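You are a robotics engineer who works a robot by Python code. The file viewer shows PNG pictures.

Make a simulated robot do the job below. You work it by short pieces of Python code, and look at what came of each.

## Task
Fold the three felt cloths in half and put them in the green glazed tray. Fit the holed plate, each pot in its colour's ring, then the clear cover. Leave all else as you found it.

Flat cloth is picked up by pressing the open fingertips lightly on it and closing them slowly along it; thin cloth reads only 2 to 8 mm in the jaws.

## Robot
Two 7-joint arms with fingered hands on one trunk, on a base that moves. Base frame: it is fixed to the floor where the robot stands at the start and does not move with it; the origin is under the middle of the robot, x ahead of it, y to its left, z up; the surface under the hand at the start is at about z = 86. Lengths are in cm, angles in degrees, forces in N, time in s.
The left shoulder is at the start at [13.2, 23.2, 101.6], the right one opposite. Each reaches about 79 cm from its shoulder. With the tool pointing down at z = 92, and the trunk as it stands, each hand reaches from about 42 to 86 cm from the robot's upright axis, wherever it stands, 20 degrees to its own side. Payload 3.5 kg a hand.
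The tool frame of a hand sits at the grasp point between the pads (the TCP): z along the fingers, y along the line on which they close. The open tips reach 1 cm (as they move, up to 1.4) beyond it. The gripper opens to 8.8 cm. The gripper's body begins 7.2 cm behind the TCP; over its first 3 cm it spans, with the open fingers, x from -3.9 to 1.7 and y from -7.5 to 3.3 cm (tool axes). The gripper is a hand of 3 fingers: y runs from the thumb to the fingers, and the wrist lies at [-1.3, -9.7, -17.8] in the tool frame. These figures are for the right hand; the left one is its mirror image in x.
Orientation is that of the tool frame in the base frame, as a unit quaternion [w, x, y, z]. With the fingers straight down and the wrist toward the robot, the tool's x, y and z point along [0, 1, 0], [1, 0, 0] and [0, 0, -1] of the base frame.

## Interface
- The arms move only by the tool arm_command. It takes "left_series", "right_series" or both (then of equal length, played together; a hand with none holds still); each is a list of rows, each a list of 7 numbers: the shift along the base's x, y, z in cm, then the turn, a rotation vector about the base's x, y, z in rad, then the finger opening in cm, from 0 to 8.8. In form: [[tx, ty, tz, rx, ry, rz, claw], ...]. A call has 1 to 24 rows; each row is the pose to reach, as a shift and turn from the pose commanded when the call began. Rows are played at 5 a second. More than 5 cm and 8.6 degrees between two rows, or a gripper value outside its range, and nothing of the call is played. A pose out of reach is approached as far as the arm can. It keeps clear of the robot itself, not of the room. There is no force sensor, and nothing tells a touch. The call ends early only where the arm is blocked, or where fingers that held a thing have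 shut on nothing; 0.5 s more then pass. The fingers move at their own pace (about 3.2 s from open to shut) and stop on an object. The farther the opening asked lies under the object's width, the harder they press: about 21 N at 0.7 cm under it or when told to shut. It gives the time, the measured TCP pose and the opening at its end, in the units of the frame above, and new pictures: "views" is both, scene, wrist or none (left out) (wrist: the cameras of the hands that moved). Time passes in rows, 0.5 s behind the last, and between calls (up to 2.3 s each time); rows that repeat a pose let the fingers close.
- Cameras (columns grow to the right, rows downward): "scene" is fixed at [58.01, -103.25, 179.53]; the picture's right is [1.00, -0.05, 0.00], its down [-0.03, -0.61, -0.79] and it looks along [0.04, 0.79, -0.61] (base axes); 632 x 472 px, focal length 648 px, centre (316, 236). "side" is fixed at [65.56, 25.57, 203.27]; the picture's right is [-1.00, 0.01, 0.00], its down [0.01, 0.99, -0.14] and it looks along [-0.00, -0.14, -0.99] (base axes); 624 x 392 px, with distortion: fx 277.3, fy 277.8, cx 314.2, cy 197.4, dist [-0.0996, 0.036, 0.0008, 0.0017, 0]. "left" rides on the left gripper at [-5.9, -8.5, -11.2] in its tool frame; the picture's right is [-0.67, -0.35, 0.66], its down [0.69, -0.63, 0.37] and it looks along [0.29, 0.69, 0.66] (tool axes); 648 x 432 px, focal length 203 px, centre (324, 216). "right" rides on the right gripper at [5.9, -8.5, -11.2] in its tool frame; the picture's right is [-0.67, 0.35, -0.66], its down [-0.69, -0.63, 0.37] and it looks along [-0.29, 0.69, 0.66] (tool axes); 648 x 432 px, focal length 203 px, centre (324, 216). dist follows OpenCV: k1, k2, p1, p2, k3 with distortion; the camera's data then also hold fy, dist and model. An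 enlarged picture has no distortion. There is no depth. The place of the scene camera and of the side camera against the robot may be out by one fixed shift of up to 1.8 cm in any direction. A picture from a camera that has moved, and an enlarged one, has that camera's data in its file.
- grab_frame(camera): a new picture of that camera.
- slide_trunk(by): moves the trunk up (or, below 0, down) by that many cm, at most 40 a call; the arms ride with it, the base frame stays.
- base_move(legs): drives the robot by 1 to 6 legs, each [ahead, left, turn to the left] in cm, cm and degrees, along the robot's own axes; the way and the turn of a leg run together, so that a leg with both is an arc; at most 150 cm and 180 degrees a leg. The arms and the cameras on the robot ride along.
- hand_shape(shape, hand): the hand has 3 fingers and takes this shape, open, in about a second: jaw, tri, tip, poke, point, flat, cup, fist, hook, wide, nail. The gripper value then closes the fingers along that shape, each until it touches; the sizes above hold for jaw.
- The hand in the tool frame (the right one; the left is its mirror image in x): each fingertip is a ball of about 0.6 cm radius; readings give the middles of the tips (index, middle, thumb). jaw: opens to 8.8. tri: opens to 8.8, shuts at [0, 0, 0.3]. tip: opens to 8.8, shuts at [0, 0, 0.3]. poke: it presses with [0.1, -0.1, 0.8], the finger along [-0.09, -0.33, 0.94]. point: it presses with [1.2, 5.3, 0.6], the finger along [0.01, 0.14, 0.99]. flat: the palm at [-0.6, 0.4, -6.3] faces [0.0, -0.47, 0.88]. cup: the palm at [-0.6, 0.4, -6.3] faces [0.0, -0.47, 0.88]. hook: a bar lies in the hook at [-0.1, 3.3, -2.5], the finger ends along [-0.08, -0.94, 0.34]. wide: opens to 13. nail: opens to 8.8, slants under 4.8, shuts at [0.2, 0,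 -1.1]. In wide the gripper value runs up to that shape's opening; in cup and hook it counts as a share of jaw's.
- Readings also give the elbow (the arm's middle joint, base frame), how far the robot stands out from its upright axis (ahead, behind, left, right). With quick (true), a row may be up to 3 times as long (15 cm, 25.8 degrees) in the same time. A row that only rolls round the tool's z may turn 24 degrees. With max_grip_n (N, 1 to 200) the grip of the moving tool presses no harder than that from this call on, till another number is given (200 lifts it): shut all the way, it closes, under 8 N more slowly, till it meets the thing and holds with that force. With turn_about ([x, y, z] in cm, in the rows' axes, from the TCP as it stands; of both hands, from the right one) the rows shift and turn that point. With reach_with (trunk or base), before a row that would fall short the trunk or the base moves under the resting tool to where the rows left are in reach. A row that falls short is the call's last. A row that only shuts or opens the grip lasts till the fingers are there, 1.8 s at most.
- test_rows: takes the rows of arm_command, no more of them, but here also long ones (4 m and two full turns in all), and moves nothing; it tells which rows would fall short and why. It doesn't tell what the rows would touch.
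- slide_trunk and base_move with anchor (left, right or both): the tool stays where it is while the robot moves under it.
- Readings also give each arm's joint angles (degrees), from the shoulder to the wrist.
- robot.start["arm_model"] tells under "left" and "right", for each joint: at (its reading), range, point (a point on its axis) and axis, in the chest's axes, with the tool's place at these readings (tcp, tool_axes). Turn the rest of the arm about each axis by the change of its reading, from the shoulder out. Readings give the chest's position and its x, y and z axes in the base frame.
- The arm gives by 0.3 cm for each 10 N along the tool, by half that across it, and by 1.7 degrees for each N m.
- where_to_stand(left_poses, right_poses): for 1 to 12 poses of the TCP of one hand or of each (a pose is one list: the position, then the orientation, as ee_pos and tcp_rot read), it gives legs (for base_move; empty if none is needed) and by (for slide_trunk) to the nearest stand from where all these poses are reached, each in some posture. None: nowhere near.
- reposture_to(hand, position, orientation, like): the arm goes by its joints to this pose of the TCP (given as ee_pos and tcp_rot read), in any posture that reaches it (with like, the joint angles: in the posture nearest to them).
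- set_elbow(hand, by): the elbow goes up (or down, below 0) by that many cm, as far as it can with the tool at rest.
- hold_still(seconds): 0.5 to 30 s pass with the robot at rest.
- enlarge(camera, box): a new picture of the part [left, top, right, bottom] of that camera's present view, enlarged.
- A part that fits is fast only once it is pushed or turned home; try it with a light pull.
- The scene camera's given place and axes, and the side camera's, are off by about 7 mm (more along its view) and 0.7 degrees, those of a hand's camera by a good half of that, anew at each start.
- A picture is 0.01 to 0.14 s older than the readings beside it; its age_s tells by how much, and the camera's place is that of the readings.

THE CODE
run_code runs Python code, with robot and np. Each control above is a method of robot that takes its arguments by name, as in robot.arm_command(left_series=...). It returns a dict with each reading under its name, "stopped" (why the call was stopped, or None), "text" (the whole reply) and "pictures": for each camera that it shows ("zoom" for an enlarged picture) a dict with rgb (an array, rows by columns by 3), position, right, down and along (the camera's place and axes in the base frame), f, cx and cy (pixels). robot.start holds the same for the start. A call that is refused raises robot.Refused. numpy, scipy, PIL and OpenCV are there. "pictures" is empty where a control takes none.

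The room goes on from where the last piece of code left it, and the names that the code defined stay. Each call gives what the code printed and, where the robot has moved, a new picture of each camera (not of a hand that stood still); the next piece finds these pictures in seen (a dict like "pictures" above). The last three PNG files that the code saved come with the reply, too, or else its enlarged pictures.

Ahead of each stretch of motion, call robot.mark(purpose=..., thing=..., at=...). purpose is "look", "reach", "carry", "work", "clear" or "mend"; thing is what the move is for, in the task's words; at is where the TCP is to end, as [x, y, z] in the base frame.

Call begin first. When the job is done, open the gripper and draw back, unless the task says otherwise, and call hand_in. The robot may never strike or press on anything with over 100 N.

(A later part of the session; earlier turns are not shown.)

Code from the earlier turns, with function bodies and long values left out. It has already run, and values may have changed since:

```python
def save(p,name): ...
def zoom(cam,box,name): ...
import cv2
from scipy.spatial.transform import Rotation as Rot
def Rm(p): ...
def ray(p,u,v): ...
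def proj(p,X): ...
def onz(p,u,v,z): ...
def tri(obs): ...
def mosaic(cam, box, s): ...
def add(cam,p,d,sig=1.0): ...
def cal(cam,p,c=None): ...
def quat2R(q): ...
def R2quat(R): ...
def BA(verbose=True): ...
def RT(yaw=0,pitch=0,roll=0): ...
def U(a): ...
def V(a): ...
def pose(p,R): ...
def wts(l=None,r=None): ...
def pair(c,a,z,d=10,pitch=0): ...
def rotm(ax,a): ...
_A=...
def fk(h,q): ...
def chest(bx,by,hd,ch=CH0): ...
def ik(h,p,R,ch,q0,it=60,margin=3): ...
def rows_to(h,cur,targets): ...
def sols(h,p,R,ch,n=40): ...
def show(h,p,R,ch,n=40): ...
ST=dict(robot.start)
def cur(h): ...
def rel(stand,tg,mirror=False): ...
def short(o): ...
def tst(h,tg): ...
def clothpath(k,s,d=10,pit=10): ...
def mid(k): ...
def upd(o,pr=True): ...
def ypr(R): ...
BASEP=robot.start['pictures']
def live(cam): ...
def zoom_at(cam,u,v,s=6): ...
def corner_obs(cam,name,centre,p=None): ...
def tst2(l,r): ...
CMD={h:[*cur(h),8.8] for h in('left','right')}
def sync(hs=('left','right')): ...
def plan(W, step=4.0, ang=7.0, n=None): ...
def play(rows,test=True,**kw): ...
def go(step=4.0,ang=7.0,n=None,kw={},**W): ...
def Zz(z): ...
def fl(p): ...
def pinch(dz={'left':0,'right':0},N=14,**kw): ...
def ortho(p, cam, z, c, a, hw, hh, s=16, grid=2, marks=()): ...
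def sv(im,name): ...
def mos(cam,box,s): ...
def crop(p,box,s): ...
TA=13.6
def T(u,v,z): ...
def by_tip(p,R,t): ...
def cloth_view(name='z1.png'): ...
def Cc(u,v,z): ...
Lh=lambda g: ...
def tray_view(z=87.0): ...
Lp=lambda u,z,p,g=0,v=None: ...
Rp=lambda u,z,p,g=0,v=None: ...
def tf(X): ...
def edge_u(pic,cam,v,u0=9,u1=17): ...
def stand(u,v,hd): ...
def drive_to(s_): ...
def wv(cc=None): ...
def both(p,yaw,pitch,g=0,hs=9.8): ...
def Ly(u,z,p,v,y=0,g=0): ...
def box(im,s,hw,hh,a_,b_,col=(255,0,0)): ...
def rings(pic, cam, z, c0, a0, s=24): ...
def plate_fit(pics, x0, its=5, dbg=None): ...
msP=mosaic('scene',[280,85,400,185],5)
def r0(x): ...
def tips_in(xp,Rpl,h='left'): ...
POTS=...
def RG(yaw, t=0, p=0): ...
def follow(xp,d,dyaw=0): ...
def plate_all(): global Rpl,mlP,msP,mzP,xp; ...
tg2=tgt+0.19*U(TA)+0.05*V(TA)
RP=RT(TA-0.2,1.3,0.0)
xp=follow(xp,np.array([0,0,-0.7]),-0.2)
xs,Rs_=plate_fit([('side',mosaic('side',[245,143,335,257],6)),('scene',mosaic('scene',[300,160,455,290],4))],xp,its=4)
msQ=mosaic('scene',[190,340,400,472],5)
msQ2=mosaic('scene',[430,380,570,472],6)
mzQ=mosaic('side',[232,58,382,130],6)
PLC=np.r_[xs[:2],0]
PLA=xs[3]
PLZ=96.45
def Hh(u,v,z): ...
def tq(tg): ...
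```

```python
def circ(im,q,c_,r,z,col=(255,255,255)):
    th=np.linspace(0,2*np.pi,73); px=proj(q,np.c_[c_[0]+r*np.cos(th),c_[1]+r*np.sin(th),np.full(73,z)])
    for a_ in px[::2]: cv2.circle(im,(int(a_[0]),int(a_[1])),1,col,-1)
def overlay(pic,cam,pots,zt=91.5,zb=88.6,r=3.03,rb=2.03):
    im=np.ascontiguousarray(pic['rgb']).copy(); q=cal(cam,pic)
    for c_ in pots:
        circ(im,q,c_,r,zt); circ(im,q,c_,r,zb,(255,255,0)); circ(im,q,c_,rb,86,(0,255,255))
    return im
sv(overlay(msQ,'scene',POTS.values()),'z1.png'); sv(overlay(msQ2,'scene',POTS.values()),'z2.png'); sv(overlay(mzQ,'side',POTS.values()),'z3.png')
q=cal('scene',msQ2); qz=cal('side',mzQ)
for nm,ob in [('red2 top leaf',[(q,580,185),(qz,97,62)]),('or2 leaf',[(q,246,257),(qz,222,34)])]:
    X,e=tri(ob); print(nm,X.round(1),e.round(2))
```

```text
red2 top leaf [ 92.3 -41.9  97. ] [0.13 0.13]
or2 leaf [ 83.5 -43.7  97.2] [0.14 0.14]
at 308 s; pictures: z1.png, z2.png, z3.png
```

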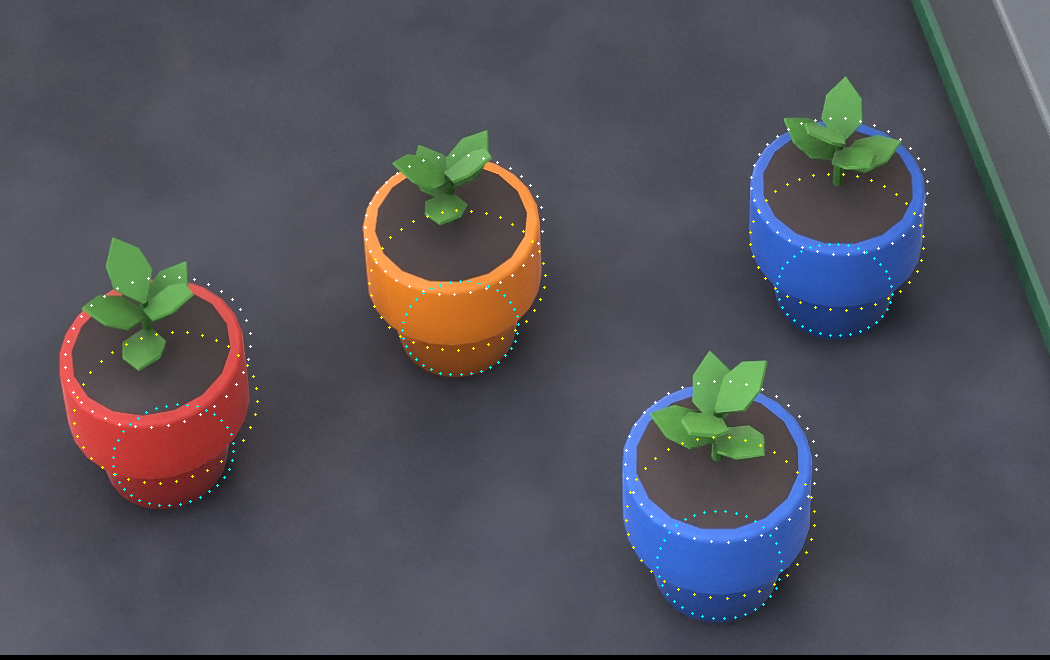

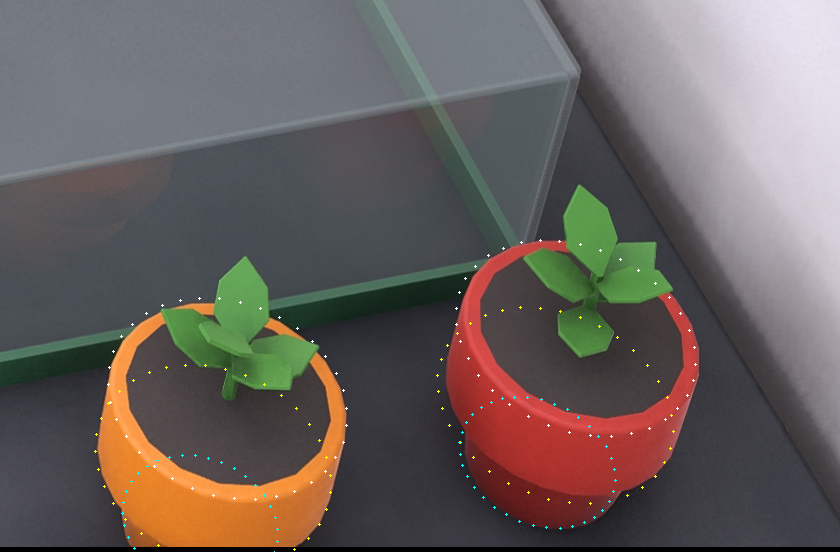

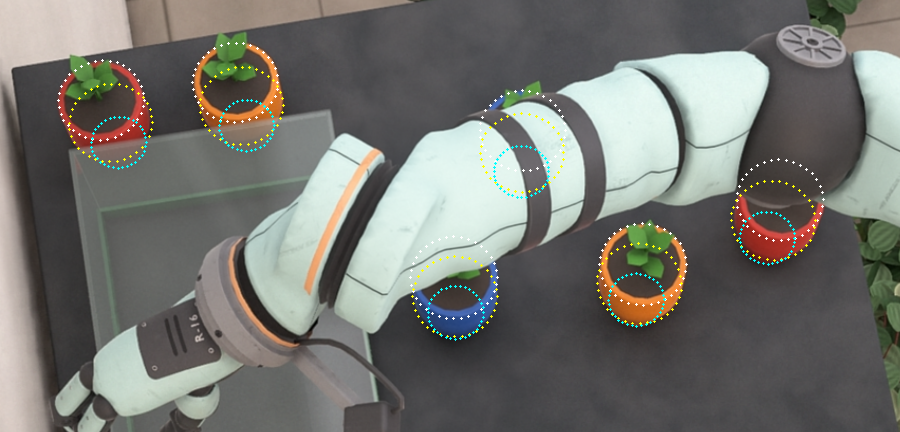

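```python
POTS={'red1':(44.97,-34.76),'orange1':(54.76,-29.99),'blue1':(68.08,-29.03),'blue2':(63.14,-40.05),'orange2':(83.67,-43.77),'red2':(93.27,-42.47)}
def CH(): return (np.array(ST['chest position'],float),np.array(ST['chest axes'],float).T)
A=_A['right']; Rt=A['R']
print('joint pts in tool',[(Rt.T@(A['pt'][i]-A['tcp'])).round(1).tolist() for i in (4,5,6)],'axis7',(Rt.T@A['ax'][6]).round(2),'ranges',A['rg'].tolist())
def track(h,way,ch=None,q=None,n=6):
    ch=ch or CH(); q=np.array(ST[h+'_joint angles'],float) if q is None else q; p0,Ra=cur(h)
    for p,R,*_ in way:
        rv=Rot.from_matrix(R@Ra.T).as_rotvec()
        for k in range(1,n+1): q,e,pts=ik(h,p0+(p-p0)*k/n,Rot.from_rotvec(rv*k/n).as_matrix()@Ra,ch,q)
        print('  ',np.round(p,0),'e %.1f'%e,'q',q.round(0),'elbow',pts[3].round(0),'wrist',pts[5].round(0)); p0,Ra=p,R
    return q
t=40
seq=[('red1',15,(4.2,9.47)),('orange1',-15,(-4.2,9.47)),('blue2',-25,(4.2,0)),('blue1',-25,(-4.2,0)),('orange2',-40,(4.2,-9.47))]
way=[]
for nm,yw,(u0,v0) in seq:
    P_=np.array([*POTS[nm],90.7]); way+=[(P_+Zz(9),RG(yw,t),7.6),(P_,RG(yw,t),7.6),(P_+Zz(14),RG(yw,t),7.6),(Hh(u0,v0,104),RG(PLA-30,t),7),(Hh(u0,v0,98.4),RG(PLA-30,t),7),(Hh(u0,v0,106),RG(PLA-30,t),7)]
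track('right',way)
LPARK=(T(-10,29,106),RT(3,15),4.2)
for k in range(5):
    w=way[6*k:6*k+6]; print(seq[k][0],tst2([LPARK]*6,w)[:300])
```

```text
joint pts in tool [[17.4, -4.7, -15.7], [-1.3, -9.7, -17.8], [-1.3, -6.4, -13.4]] axis7 [-0.   0.6  0.8] ranges [[-66.0, 170.0], [-23.0, 147.0], [-147.0, 147.0], [2.0, 144.0], [-164.0, 164.0], [-164.0, 164.0], [-172.0, 172.0]]
   [ 45. -35. 100.] e 0.0 q [-29.  64.  54. 117. 142. -85.  33.] elbow [ 12. -51. 103.] wrist [ 39. -49. 113.]
   [ 45. -35.  91.] e 0.0 q [-25.  55.  41. 115. 132. -82.  23.] elbow [ 11. -49.  98.] wrist [ 39. -49. 104.]
   [ 45. -35. 105.] e 0.0 q [-32.  69.  61. 116. 148. -88.  38.] elbow [ 12. -51. 106.] wrist [ 39. -49. 118.]
   [ 77.  22. 104.] e 25.9 q [-63. 144.  97. 107.  50. -34. 136.] elbow [ 39. -36. 125.] wrist [ 50. -10. 127.]
   [77. 22. 98.] e 28.8 q [-63. 144.  97. 109.  42. -34. 139.] elbow [ 39. -36. 125.] wrist [ 49. -10. 126.]
   [ 77.  22. 106.] e 29.7 q [-63. 144.  97. 104.  57. -36. 133.] elbow [ 39. -36. 125.] wrist [ 52. -11. 127.]
   [ 55. -30. 100.] e 0.0 q [-63.  91.  63. 125.  94. -30.  74.] elbow [ 17. -51. 118.] wrist [ 42. -39. 113.]
   [ 55. -30.  91.] e 0.0 q [-51.  96.  34. 123.  56. -15.  96.] elbow [ 20. -51. 117.] wrist [ 42. -39. 104.]
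   [ 55. -30. 105.] e 0.0 q [-62.  89.  72. 124. 105. -41.  73.] elbow [ 16. -51. 118.] wrist [ 42. -39. 118.]
   [ 69.  20. 104.] e 20.5 q [-63. 144.  97. 114.  53. -41. 140.] elbow [ 39. -36. 125.] wrist [ 47.  -9. 126.]
   [69. 20. 98.] e 23.6 q [-63. 144.  97. 116.  45. -41. 143.] elbow [ 39. -36. 125.] wrist [ 46.  -9. 125.]
   [ 69.  20. 106.] e 24.3 q [-63. 144.  97. 107.  64. -48. 140.] elbow [ 39. -36. 125.] wrist [ 50. -10. 127.]
   [ 63. -40. 100.] e 0.0 q [-62. 100.  57. 100. 115. -26.  54.] elbow [ 21. -51. 119.] wrist [ 49. -47. 113.]
   [ 63. -40.  91.] e 0.0 q [-35. 108.  12.  99. 148.  -4.  12.] elbow [ 25. -50. 119.] wrist [ 49. -47. 104.]
   [ 63. -40. 105.] e 0.0 q [-60.  99.  65.  99. 117. -38.  59.] elbow [ 21. -51. 119.] wrist [ 49. -47. 118.]
   [ 79.  13. 104.] e 19.1 q [-63. 144.  89. 101.  57. -32. 132.] elbow [ 39. -37. 124.] wrist [ 54. -12. 124.]
   [79. 13. 98.] e 21.3 q [-63. 144.  89. 103.  49. -31. 136.] elbow [ 39. -37. 124.] wrist [ 54. -12. 124.]
   [ 79.  13. 106.] e 30.9 q [-63. 144.  87. 102.  52. -32. 137.] elbow [ 39. -37. 124.] wrist [ 54. -12. 123.]
   [ 68. -29. 100.] e 0.0 q [-63. 117.  59. 102.  81. -25.  99.] elbow [ 29. -47. 122.] wrist [ 54. -36. 113.]
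   [ 68. -29.  91.] e 0.1 q [-63. 128.  40. 100.  10. -12. 169.] elbow [ 33. -44. 122.] wrist [ 54. -36. 104.]
   [ 68. -29. 105.] e 0.0 q [-11. 142.  -7. 104.  27.   5. 162.] elbow [ 30. -39. 133.] wrist [ 54. -36. 118.]
   [ 71.  11. 104.] e 13.4 q [-63. 144.  90. 108.  60. -41. 137.] elbow [ 39. -37. 124.] wrist [ 51. -11. 124.]
   [71. 11. 98.] e 15.7 q [-63. 144.  90. 110.  51. -40. 141.] elbow [ 39. -37. 124.] wrist [ 50. -10. 123.]
   [ 71.  11. 106.] e 13.1 q [-63. 144.  90. 107.  64. -41. 135.] elbow [ 39. -37. 124.] wrist [ 52. -11. 124.]
   [ 84. -44. 100.] e 3.6 q [-63. 144.  29.  53. 161. -15.  44.] elbow [ 39. -38. 122.] wrist [ 65. -45. 113.]
   [ 84. -44.  91.] e 6.8 q [-63. 144.  22.  66.  81.   4. 116.] elbow [ 39. -39. 122.] wrist [ 62. -44. 107.]
   [ 84. -44. 105.] e 3.2 q [-63. 144.  26.  47.  17.  25. 169.] elbow [ 39. -38. 122.] wrist [ 65. -48. 115.]
   [ 82.   3. 104.] e 14.0 q [-63. 144.  88.  93.  66. -31. 121.] elbow [ 39. -37. 124.] wrist [ 57. -15. 125.]
   [82.  3. 98.] e 17.1 q [-63. 144.  88.  95.  56. -30. 127.] elbow [ 39. -37. 124.] wrist [ 57. -14. 125.]
   [ 82.   3. 106.] e 13.4 q [-63. 144.  88.  92.  69. -32. 120.] elbow [ 39. -37. 124.] wrist [ 58. -15. 125.]
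red1 every row is in reach
orange1 right hand would fall short: row 4, 5, 6 (row 4: joint 1, 2 at its end (1 is at the shoulder); short by 21.0 cm and 1.0 degrees; the last pose is in reach with the trunk moved by 5.0 cm; )
blue2 every row is in reach
blue1 every row is in reach
orange2 every row is in reach
at 308 s; pictures: scene, side
```

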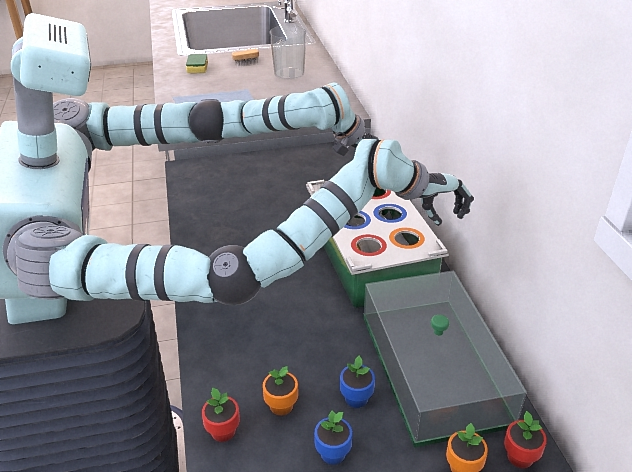

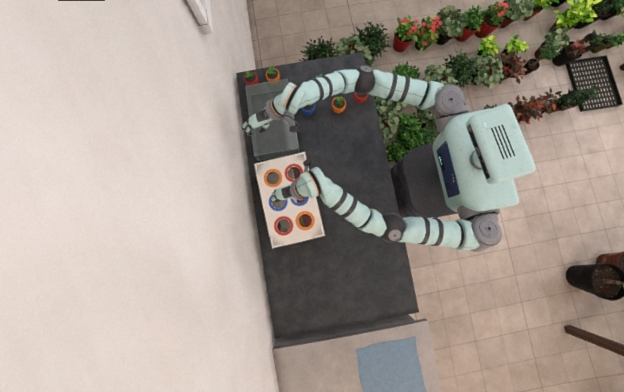

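```python
TL=40
def lean(yaw): return -V(yaw)
def PP(nm,z,yaw): return np.array([*POTS[nm],z])+0.1*lean(yaw)
yw=10
robot.mark(purpose="reach",thing="red pot",at=[float(x) for x in PP('red1',90.7,yw)])
Lm=(T(-4,14,108),RT(8,8),4.2)
o=go(left=[Lm,LPARK,LPARK],right=[(np.array([62,-25,108.5]),RG(12,22,8),6.0),(PP('red1',100,yw)+[0.8,0.3,0],RG(yw,TL),7.6),(PP('red1',94.2,yw),RG(yw,TL),7.6)],n=[7,6,3])
mr=mosaic('right',[150,120,480,432],3); sv(overlay(mr,'right',[POTS['red1']],zb=88.8,r=2.97),'z1.png'); save(mosaic('scene',[150,330,290,472],4),'z2.png')
```

```text
t 312.7 stopped None base [6.35, 1.16, 10.1] chest [8.84, 1.35, 111.87]
  left [58.55, 37.52, 106.23] ypr [ 3.2 15.4 -0.4] g 4.18 elbow [25.0, 50.8, 103.7] q [54.4, 59.0, -10.3, 112.6, 82.3, -103.2, 65.8]
  right [44.7, -34.96, 94.6] ypr [ 9.5  0.5 39.8] g 7.63 elbow [10.2, -47.5, 96.9] q [-22.5, 50.9, 49.3, 119.9, 130.6, -90.0, 37.1]
   ["left joints allow a turn about the tool's z of: [120.0, -70.0]", "right joints allow a turn about the tool's z of: [120.0, -50.0]"]
    left rows 16 cmd [ 58.77  37.5  106.  ] err [-0.22  0.02  0.23] tips [[-0.56, 2.7, 0.32], [1.01, 2.66, 0.24], [-0.02, -2.77, 0.26]]
    right rows 16 cmd [ 44.99 -34.86  94.2 ] err [-0.29 -0.1   0.4 ] tips [[0.52, 4.28, 0.28], [-0.99, 4.32, 0.35], [0.0, -4.41, 0.31]]
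at 313 s; pictures: scene, right, left, side, z1.png, z2.png
```

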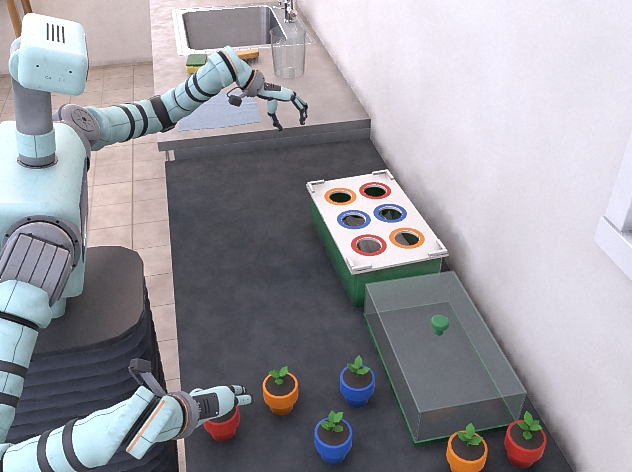

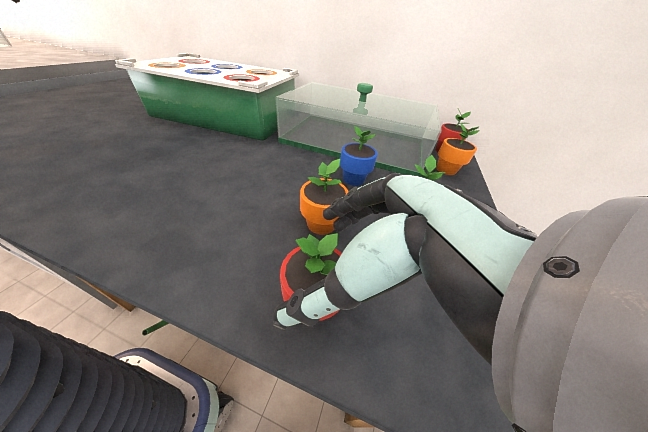

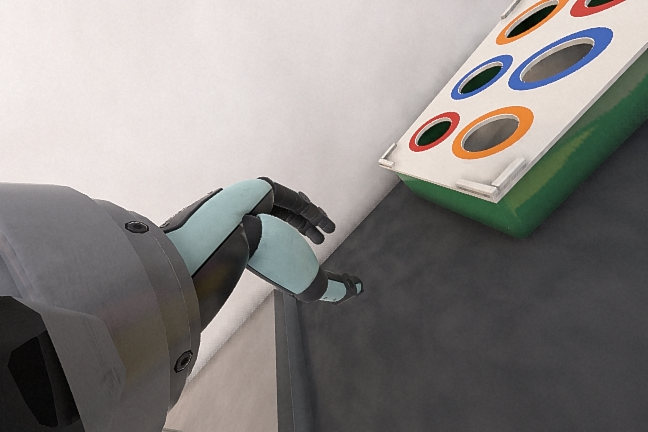

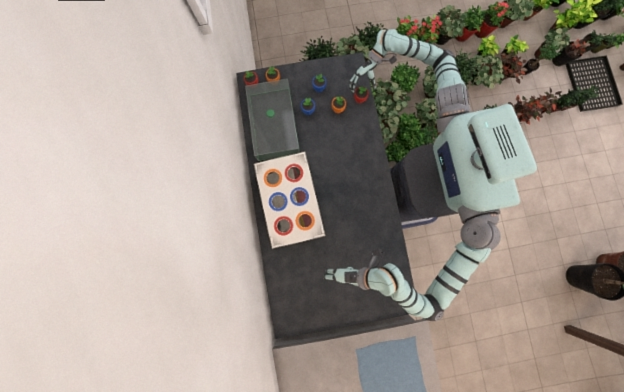

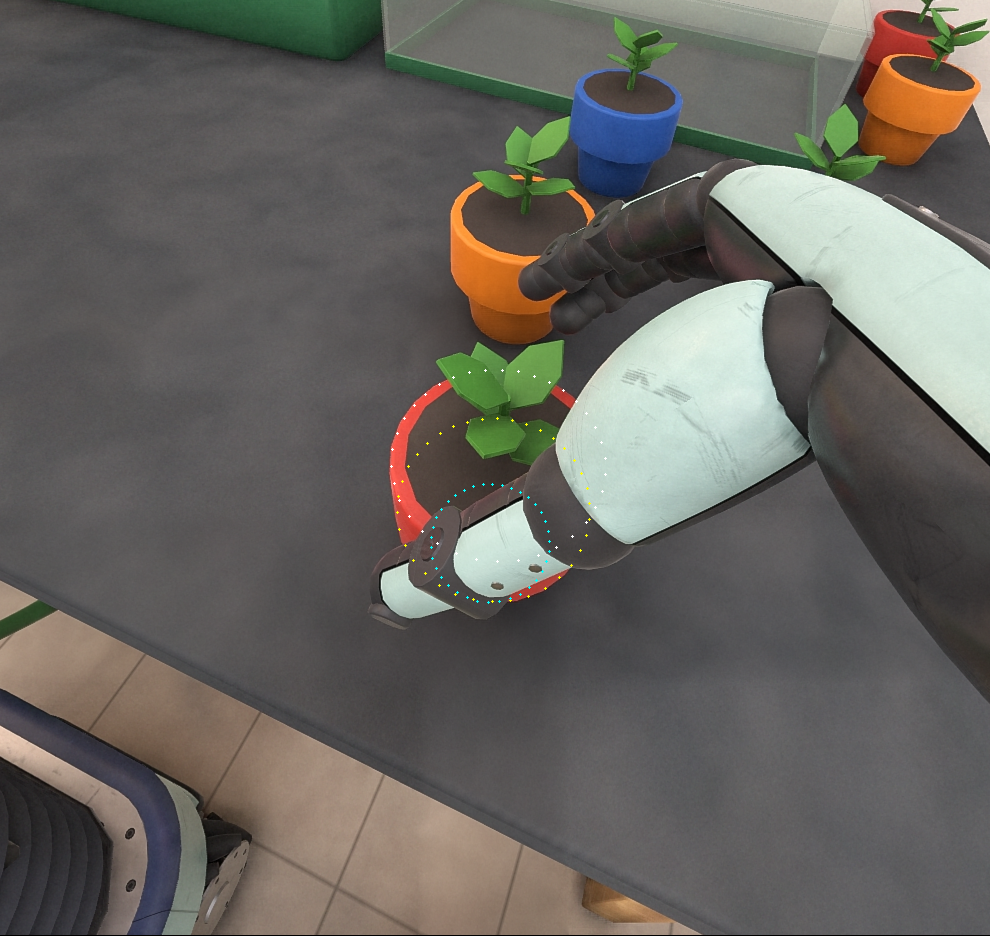

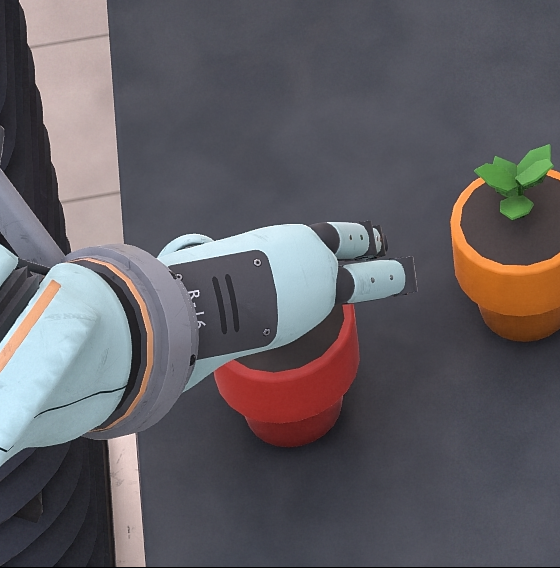

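```python
qr=cal('right',mr); qs=cal('scene',msQ)
for nm,ob in [('o1 leaf',[(qr,568,117),(qs,487,131)]),('b1 leaf',[(qr,614,17),(qs,846,77)]),('r1 leafA',[(qr,563,341),(qs,186,262)]),('r1 leafB',[(qr,437,360),(qs,113,238)])]:
    X,e=tri(ob); print(nm,X.round(1),e.round(2))
sync()
Pg=PP('red1',90.7,yw)
o=go(right=[(Pg,RG(yw,TL),7.3),(Pg,RG(yw,TL),0)],n=[4,1],kw=dict(max_grip_n=8))
mr=mosaic('right',[200,160,420,360],4); sv(overlay(mr,'right',[POTS['red1']],zb=88.8,r=2.97),'z1.png'); save(mosaic('scene',[170,360,270,460],6),'z2.png')
```

```text
o1 leaf [ 56.1 -30.4  96. ] [0.38 0.38]
b1 leaf [ 68.4 -27.4  95.1] [0.04 0.04]
r1 leafA [ 46.3 -35.3  95.9] [0.39 0.39]
r1 leafB [ 44.  -33.4  95.6] [0.04 0.04]
t 315.4 stopped None base [6.35, 1.15, 10.1] chest [8.84, 1.36, 111.87]
  left [58.54, 37.53, 106.23] ypr [ 3.2 15.4 -0.4] g 4.18 elbow [25.0, 50.8, 103.7] q [54.4, 59.0, -10.3, 112.6, 82.3, -103.2, 65.8]
  right [45.01, -34.85, 90.68] ypr [10.  -0.1 39.8] g 5.36 elbow [10.1, -46.4, 95.0] q [-20.8, 47.4, 44.0, 117.6, 126.5, -89.2, 32.4]
   ["right joints allow a turn about the tool's z of: [140.0, -50.0]"]
    right rows 5 cmd [ 44.99 -34.86  90.7 ] err [ 0.02  0.01 -0.02] tips [[0.67, 3.0, 0.37], [-0.97, 3.14, 0.41], [0.08, -3.46, 0.37]]
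at 315 s; pictures: scene, right, side, z1.png, z2.png
```

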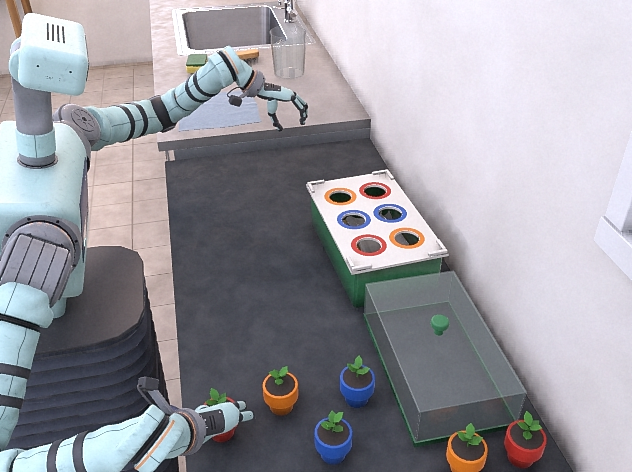

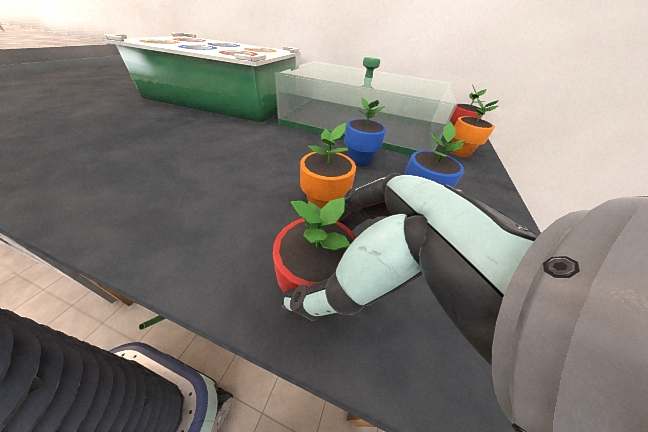

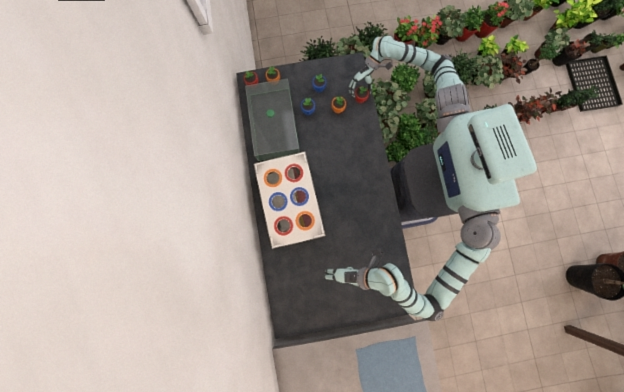

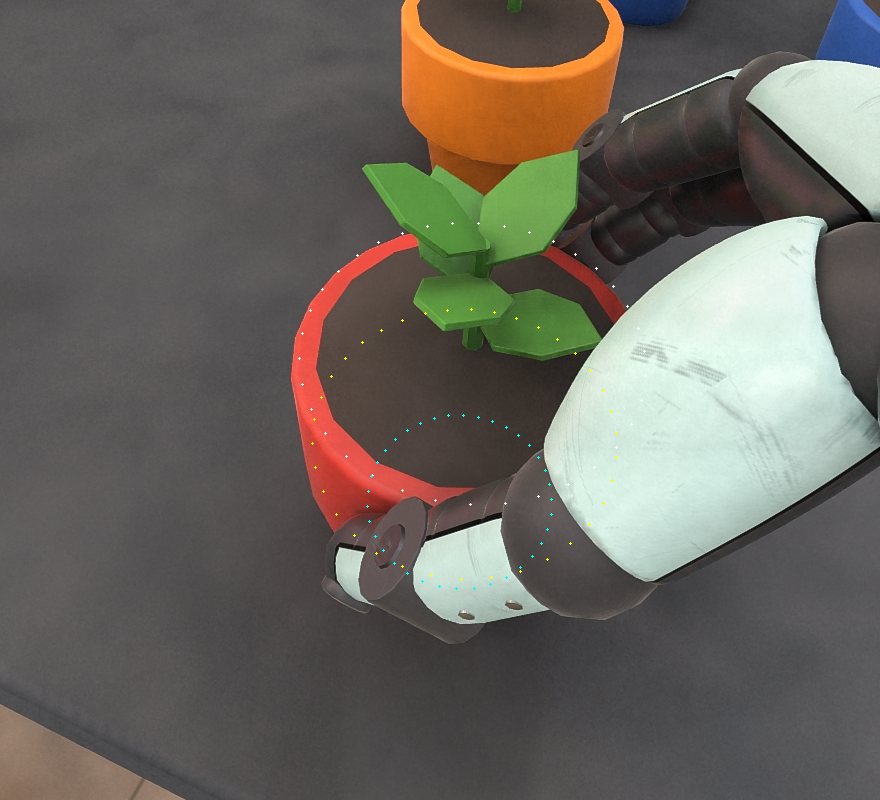

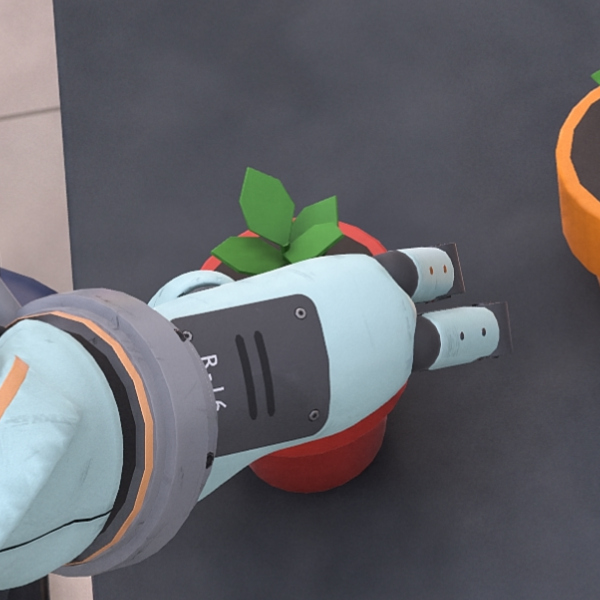

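```python
YP=PLA-30
def HP(u0,v0,z,yaw=None):
    yaw=YP if yaw is None else yaw; return Hh(u0,v0,z)+0.1*lean(yaw)+0.2*U(yaw)
robot.mark(purpose="carry",thing="red pot into the far red ring",at=[float(x) for x in HP(4.2,9.47,98.4)])
W=[(Pg+Zz(5.5),RG(yw,TL),0),(np.array([47.5,-29,104.5]),RG(yw-3,TL),0),(np.array([62,-2,106.5]),RG(-6,TL),0),(HP(4.2,9.47,105.3)+[-1.2,-1.8,0],RG(YP,TL),0),(HP(4.2,9.47,102.6),RG(YP,TL),0)]
o=go(right=W,n=[3,3,7,7,3])
def pot_view(c_,zt,name='z1.png',hole=None):
    mr=mosaic('right',[220,170,420,370],4); im=np.ascontiguousarray(mr['rgb']).copy(); q=cal('right',mr)
    circ(im,q,c_,2.97,zt); circ(im,q,c_,2.97,zt-2.7,(255,255,0)); circ(im,q,c_,2.05,zt-5.5,(0,255,255))
    if hole is not None: circ(im,q,hole,3.66,PLZ,(0,0,0))
    sv(im,name); return mr
p,R=cur('right'); c_=p-0.1*lean(YP)-0.2*U(YP); print('expected pot centre',c_.round(2),'hole',Hh(4.2,9.47,0).round(2))
mr=pot_view(c_,p[2]+0.8,hole=Hh(4.2,9.47,0))
u,v=proj(cal('left',live('left')),c_-Zz(2))[0]; zl=zoom_at('left',u,v,4); save(zl,'z2.png')
u,v=proj(cal('scene',BASEP['scene']),c_-Zz(1))[0]; zs=zoom_at('scene',u,v,6); save(zs,'z3.png')
```

```text
t 321.6 stopped None base [6.35, 1.16, 10.1] chest [9.03, 1.6, 111.88]
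  left [58.53, 37.69, 106.18] ypr [ 3.2 15.4 -0.4] g 4.18 elbow [25.0, 50.8, 103.7] q [54.3, 58.9, -9.9, 113.1, 82.4, -103.6, 66.1]
  right [77.37, 21.74, 102.5] ypr [-16.7  -0.1  39.9] g 5.29 elbow [47.1, -10.3, 110.8] q [95.0, 13.5, -50.5, 47.1, 56.9, -69.8, 114.2]
   ["right joints allow a turn about the tool's z of: [20.0, -50.0]"]
    right rows 24 cmd [ 77.33  21.72 102.6 ] err [ 0.04  0.02 -0.1 ] tips [[0.55, 3.02, 0.4], [-0.97, 3.14, 0.41], [0.19, -3.5, 0.29]]
expected pot centre [ 77.21  21.89 102.5 ] hole [77.17 21.87  0.  ]
at 322 s; pictures: scene, right, side, z1.png, z2.png, z3.png
```

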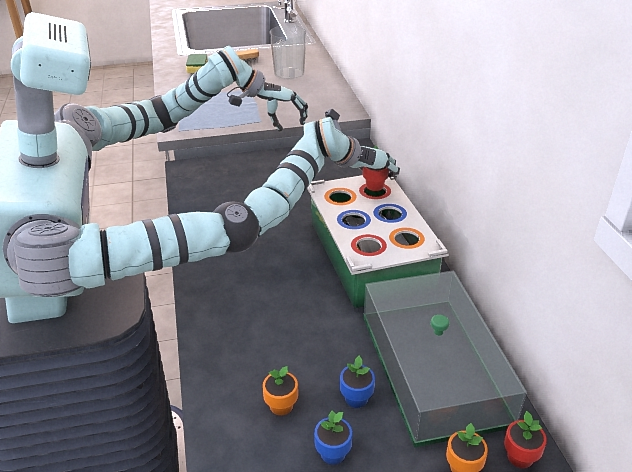

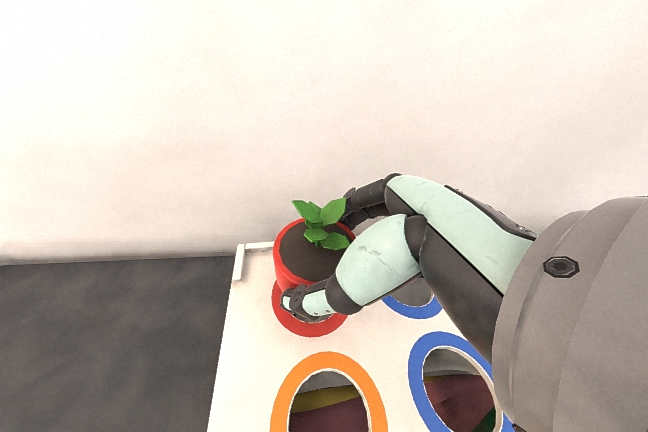

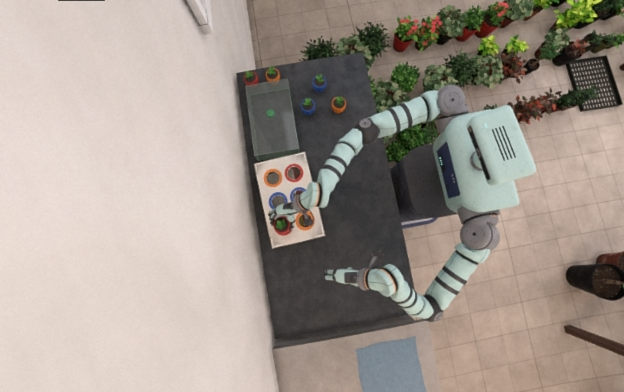

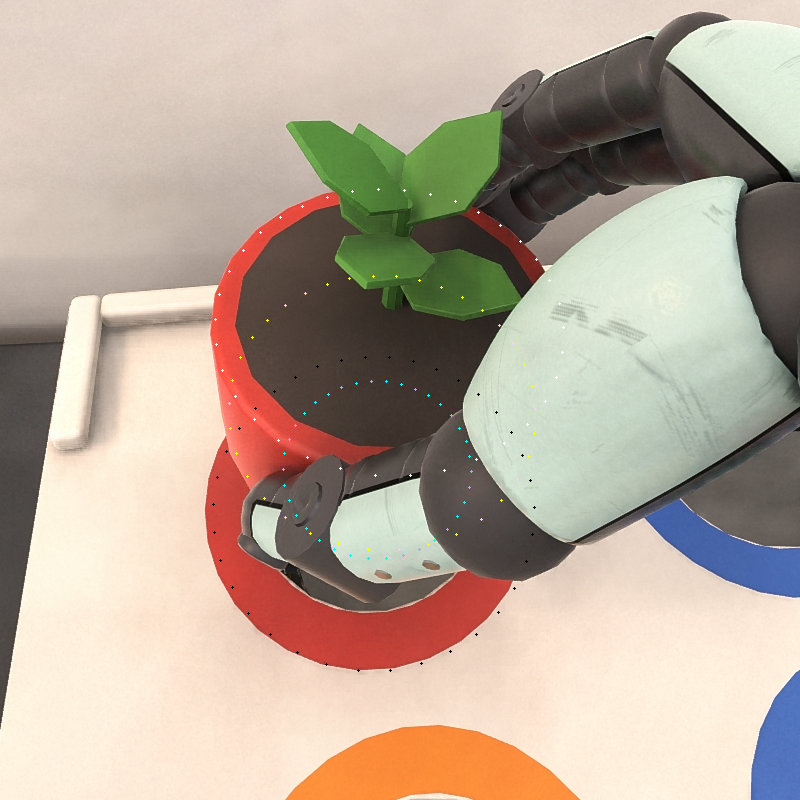

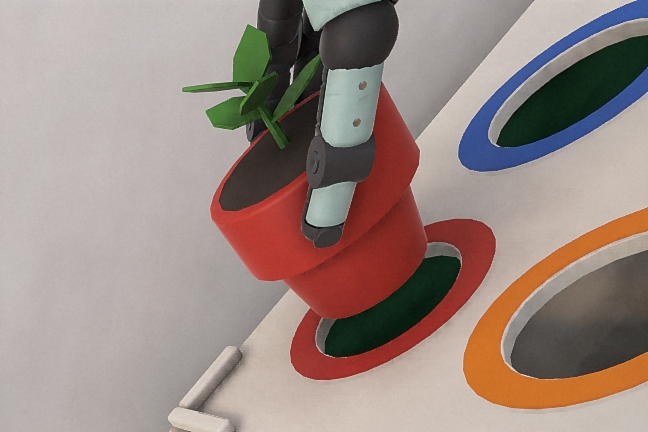

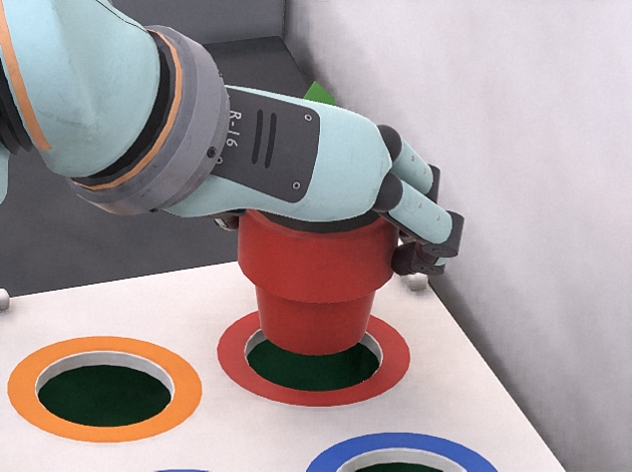

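```python
def seat(u0,v0,nm,yaw=None,d=np.zeros(3)):
    yaw=YP if yaw is None else yaw; sync(['right']); P_=HP(u0,v0,98.35,yaw)+d
    o=go(right=[(P_+Zz(1.8),RG(yaw,TL),0),(P_,RG(yaw,TL),0)],n=[3,4]); return o
def letgo(nm,yaw=None):
    yaw=YP if yaw is None else yaw; P_=CMD['right'][0].copy()
    robot.mark(purpose="clear",thing=nm,at=[float(x) for x in P_+3.5*lean(yaw)+Zz(6)])
    return go(right=[(P_,RG(yaw,TL),7.3)],n=[1])
o=seat(4.2,9.47,'red pot')
p,R=cur('right'); mr=pot_view(Hh(4.2,9.47,0),PLZ+2.7,hole=Hh(4.2,9.47,0))
u,v=proj(cal('left',live('left')),Hh(4.2,9.47,98))[0]; zl=zoom_at('left',u,v,4); save(zl,'z2.png')
for yw in (5,-15,-30):
    Pg=PP('orange1',90.7,yw)
    print(yw,tst('right',[(p+3.5*lean(YP)+Zz(6),RG(YP,TL),7.6),(Pg+Zz(9),RG(yw,TL),7.6),(Pg,RG(yw,TL),7.6),(Pg+Zz(13),RG(yw,TL),7.6),(HP(-4.2,9.47,105),RG(YP,TL),7),(HP(-4.2,9.47,98.4),RG(YP,TL),7)])[:250])
```

```text
t 323.3 stopped None base [6.35, 1.15, 10.1] chest [9.03, 1.6, 111.88]
  left [58.53, 37.68, 106.19] ypr [ 3.2 15.4 -0.4] g 4.18 elbow [25.0, 50.8, 103.7] q [54.3, 58.9, -9.9, 113.1, 82.4, -103.6, 66.1]
  right [77.38, 21.69, 98.38] ypr [-16.7  -0.1  39.9] g 5.29 elbow [46.9, -10.5, 108.5] q [91.1, 12.6, -52.0, 47.4, 52.7, -65.9, 115.0]
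   ["right joints allow a turn about the tool's z of: [20.0, -50.0]"]
    right rows 7 cmd [77.33 21.72 98.35] err [ 0.05 -0.03  0.03] tips [[0.55, 3.02, 0.4], [-0.97, 3.14, 0.41], [0.19, -3.5, 0.29]]
5 every row is in reach
-15 right hand would fall short: row 5, 6 (row 5: joint 1, 2 at its end (1 is at the shoulder); short by 20.7 cm and 1.0 degrees; another posture of the arm reaches the last pose; )
-30 every row is in reach
at 323 s; pictures: scene, right, side, z1.png, z2.png
```

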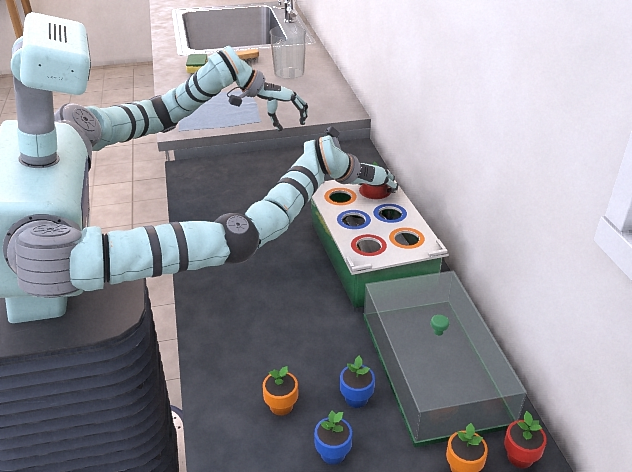

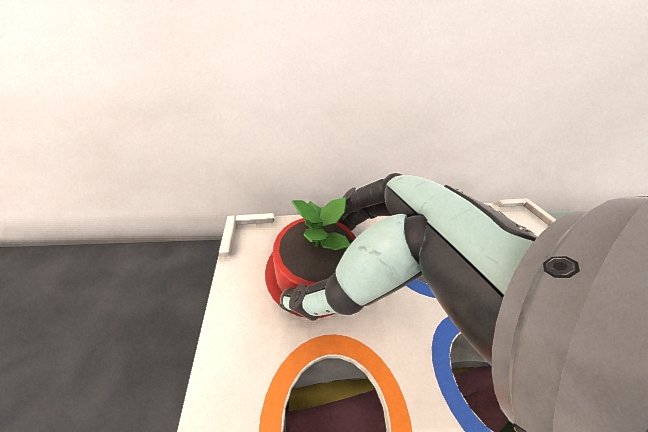

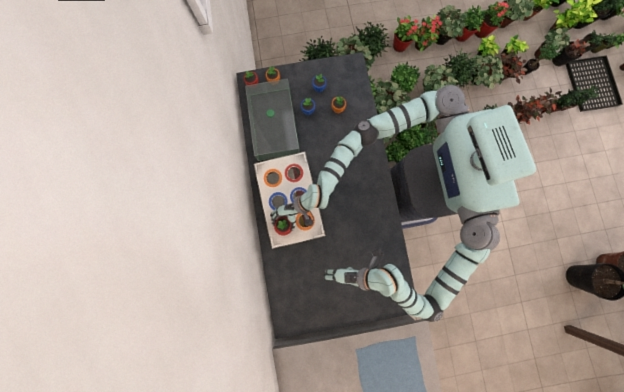

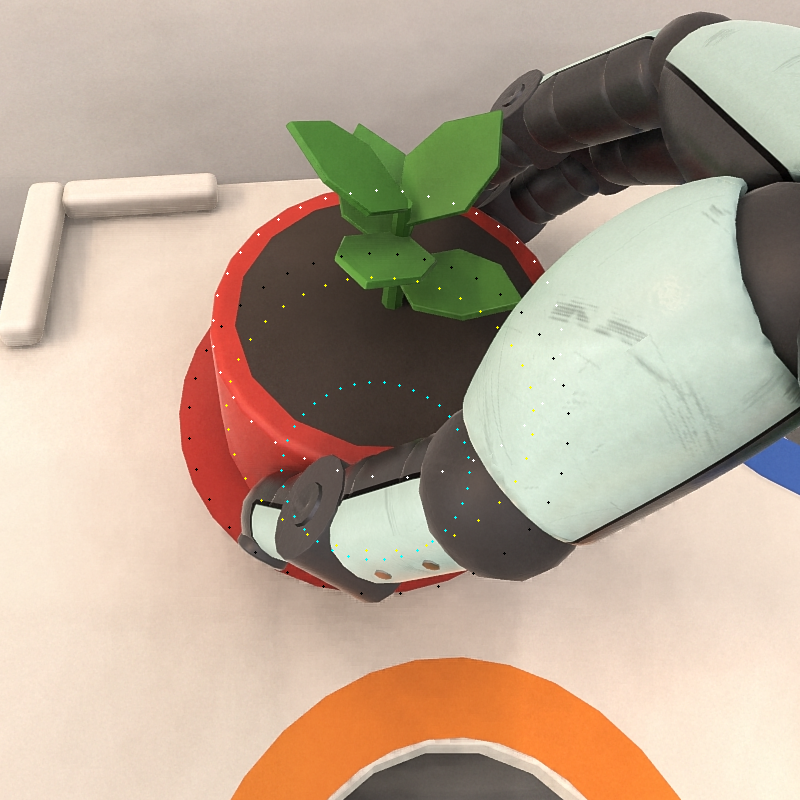

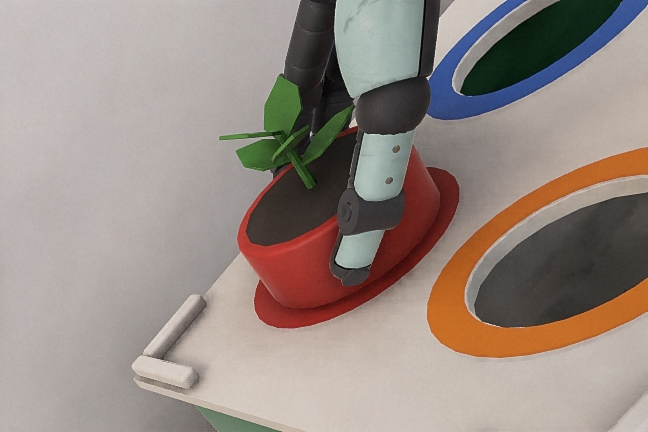

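```python
def pick(nm,label,yw,via,n):
    Pg=PP(nm,90.7,yw); P_=CMD['right'][0].copy(); y0=YP
    robot.mark(purpose="reach",thing=label,at=[float(x) for x in Pg])
    W=[(P_+3*lean(y0)+Zz(5.5),RG(y0,TL),7.4)]+via+[(Pg+Zz(8.5)+0.8*lean(yw),RG(yw,TL),7.7),(Pg+Zz(0.6),RG(yw,TL),7.6)]
    o=go(right=W,n=n)
    if not o or o['stopped']: return None
    sync(['right'])
    o=go(right=[(Pg,RG(yw,TL),7.2),(Pg,RG(yw,TL),0)],n=[1,1],kw=dict(max_grip_n=8))
    return o
def carry(label,yw,u0,v0,via,n):
    P_=CMD['right'][0].copy()
    robot.mark(purpose="carry",thing=label,at=[float(x) for x in HP(u0,v0,98.3)])
    W=[(P_+Zz(5.5),RG(yw,TL),0)]+via+[(HP(u0,v0,105)+1.8*lean(YP),RG(YP,TL),0),(HP(u0,v0,102.6),RG(YP,TL),0)]
    o=go(right=W,n=n)
    p,R=cur('right'); c_=p-0.1*lean(YP)-0.2*U(YP); print('pot-hole',(c_-Hh(u0,v0,0)).round(2))
    pot_view(c_,p[2]+0.8,hole=Hh(u0,v0,0))
    u,v=proj(cal('left',live('left')),c_-Zz(2))[0]; save(zoom_at('left',u,v,4),'z2.png')
    u,v=proj(cal('scene',BASEP['scene']),c_-Zz(1))[0]; save(zoom_at('scene',u,v,6),'z3.png')
    return o
o=letgo('red pot')
o=pick('orange1','orange pot',5,[(np.array([64,-5,106.5]),RG(-6,TL),7.7)],[3,7,7,4])
if o and not o['stopped'] and 5.0<ST['right_gripper_width']<6.2:
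    o=carry('orange pot into the near orange ring',5,-4.2,9.47,[(np.array([56,-24,103.8]),RG(2,TL),0),(np.array([62,-2,106]),RG(-8,TL),0)],[3,3,6,6,3])
```

```text
t 324.5 stopped None base [6.35, 1.15, 10.1] chest [9.02, 1.6, 111.88]
  left [58.53, 37.68, 106.18] ypr [ 3.2 15.4 -0.4] g 4.18 elbow [25.0, 50.8, 103.7] q [54.2, 58.9, -9.9, 113.1, 82.4, -103.6, 66.1]
  right [77.36, 21.7, 98.43] ypr [-16.7  -0.1  39.9] g 7.38 elbow [46.9, -10.5, 108.5] q [91.1, 12.6, -52.0, 47.4, 52.7, -66.0, 115.0]
   ["right joints allow a turn about the tool's z of: [20.0, -50.0]"]
    right rows 1 cmd [77.33 21.72 98.35] err [ 0.03 -0.02  0.08] tips [[0.61, 4.24, 0.5], [-0.9, 4.29, 0.52], [-0.01, -4.33, 0.21]]
t 330.1 stopped None base [6.35, 1.16, 10.1] chest [8.89, 1.36, 111.86]
  left [58.54, 37.52, 106.24] ypr [ 3.2 15.4 -0.4] g 4.18 elbow [25.1, 50.7, 103.5] q [54.3, 58.6, -9.9, 112.7, 82.3, -103.6, 65.8]
  right [54.76, -30.17, 91.39] ypr [ 5.  -0.2 40.2] g 7.7 elbow [18.3, -49.2, 99.0] q [-9.0, 63.1, 25.2, 112.6, 113.2, -67.2, 39.7]
   ["right joints allow a turn about the tool's z of: [110.0, -70.0]"]
    right rows 22 cmd [ 54.77 -30.09  91.3 ] err [-0.01 -0.08  0.09] tips [[0.51, 4.44, 0.39], [-1.04, 4.37, 0.45], [0.02, -4.49, 0.26]]
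t 332.3 stopped None base [6.35, 1.15, 10.1] chest [8.89, 1.36, 111.86]
  left [58.54, 37.52, 106.24] ypr [ 3.2 15.4 -0.3] g 4.18 elbow [25.1, 50.7, 103.6] q [54.3, 58.6, -9.9, 112.7, 82.3, -103.6, 65.8]
  right [54.8, -30.06, 90.71] ypr [ 5.   0.1 39.7] g 5.51 elbow [18.3, -49.0, 98.6] q [-8.9, 62.3, 24.3, 112.7, 111.8, -66.6, 39.0]
   ["right joints allow a turn about the tool's z of: [110.0, -70.0]"]
    right rows 2 cmd [ 54.77 -30.09  90.7 ] err [0.03 0.03 0.01] tips [[0.47, 3.27, 0.38], [-0.89, 3.46, 0.32], [0.0, -3.37, 0.34]]
t 337.6 stopped None base [6.35, 1.16, 10.1] chest [9.04, 1.58, 111.81]
  left [58.53, 37.68, 106.19] ypr [ 3.2 15.4 -0.4] g 4.18 elbow [25.1, 50.7, 103.5] q [54.3, 58.7, -9.6, 113.1, 82.5, -104.0, 66.1]
  right [69.14, 19.87, 102.6] ypr [-16.6   0.1  39.9] g 5.65 elbow [48.5, -16.3, 108.7] q [88.6, 23.8, -53.9, 80.5, 60.5, -89.4, 136.9]
   ["right joints allow a turn about the tool's z of: [50.0, -140.0]"]
    right rows 21 cmd [ 69.16  19.8  102.6 ] err [-0.02  0.07  0.  ] tips [[0.44, 3.23, 0.42], [-0.89, 3.46, 0.32], [0.0, -3.37, 0.34]]
pot-hole [ -0.02   0.07 102.6 ]
at 338 s; pictures: scene, right, side, z1.png, z2.png, z3.png
```

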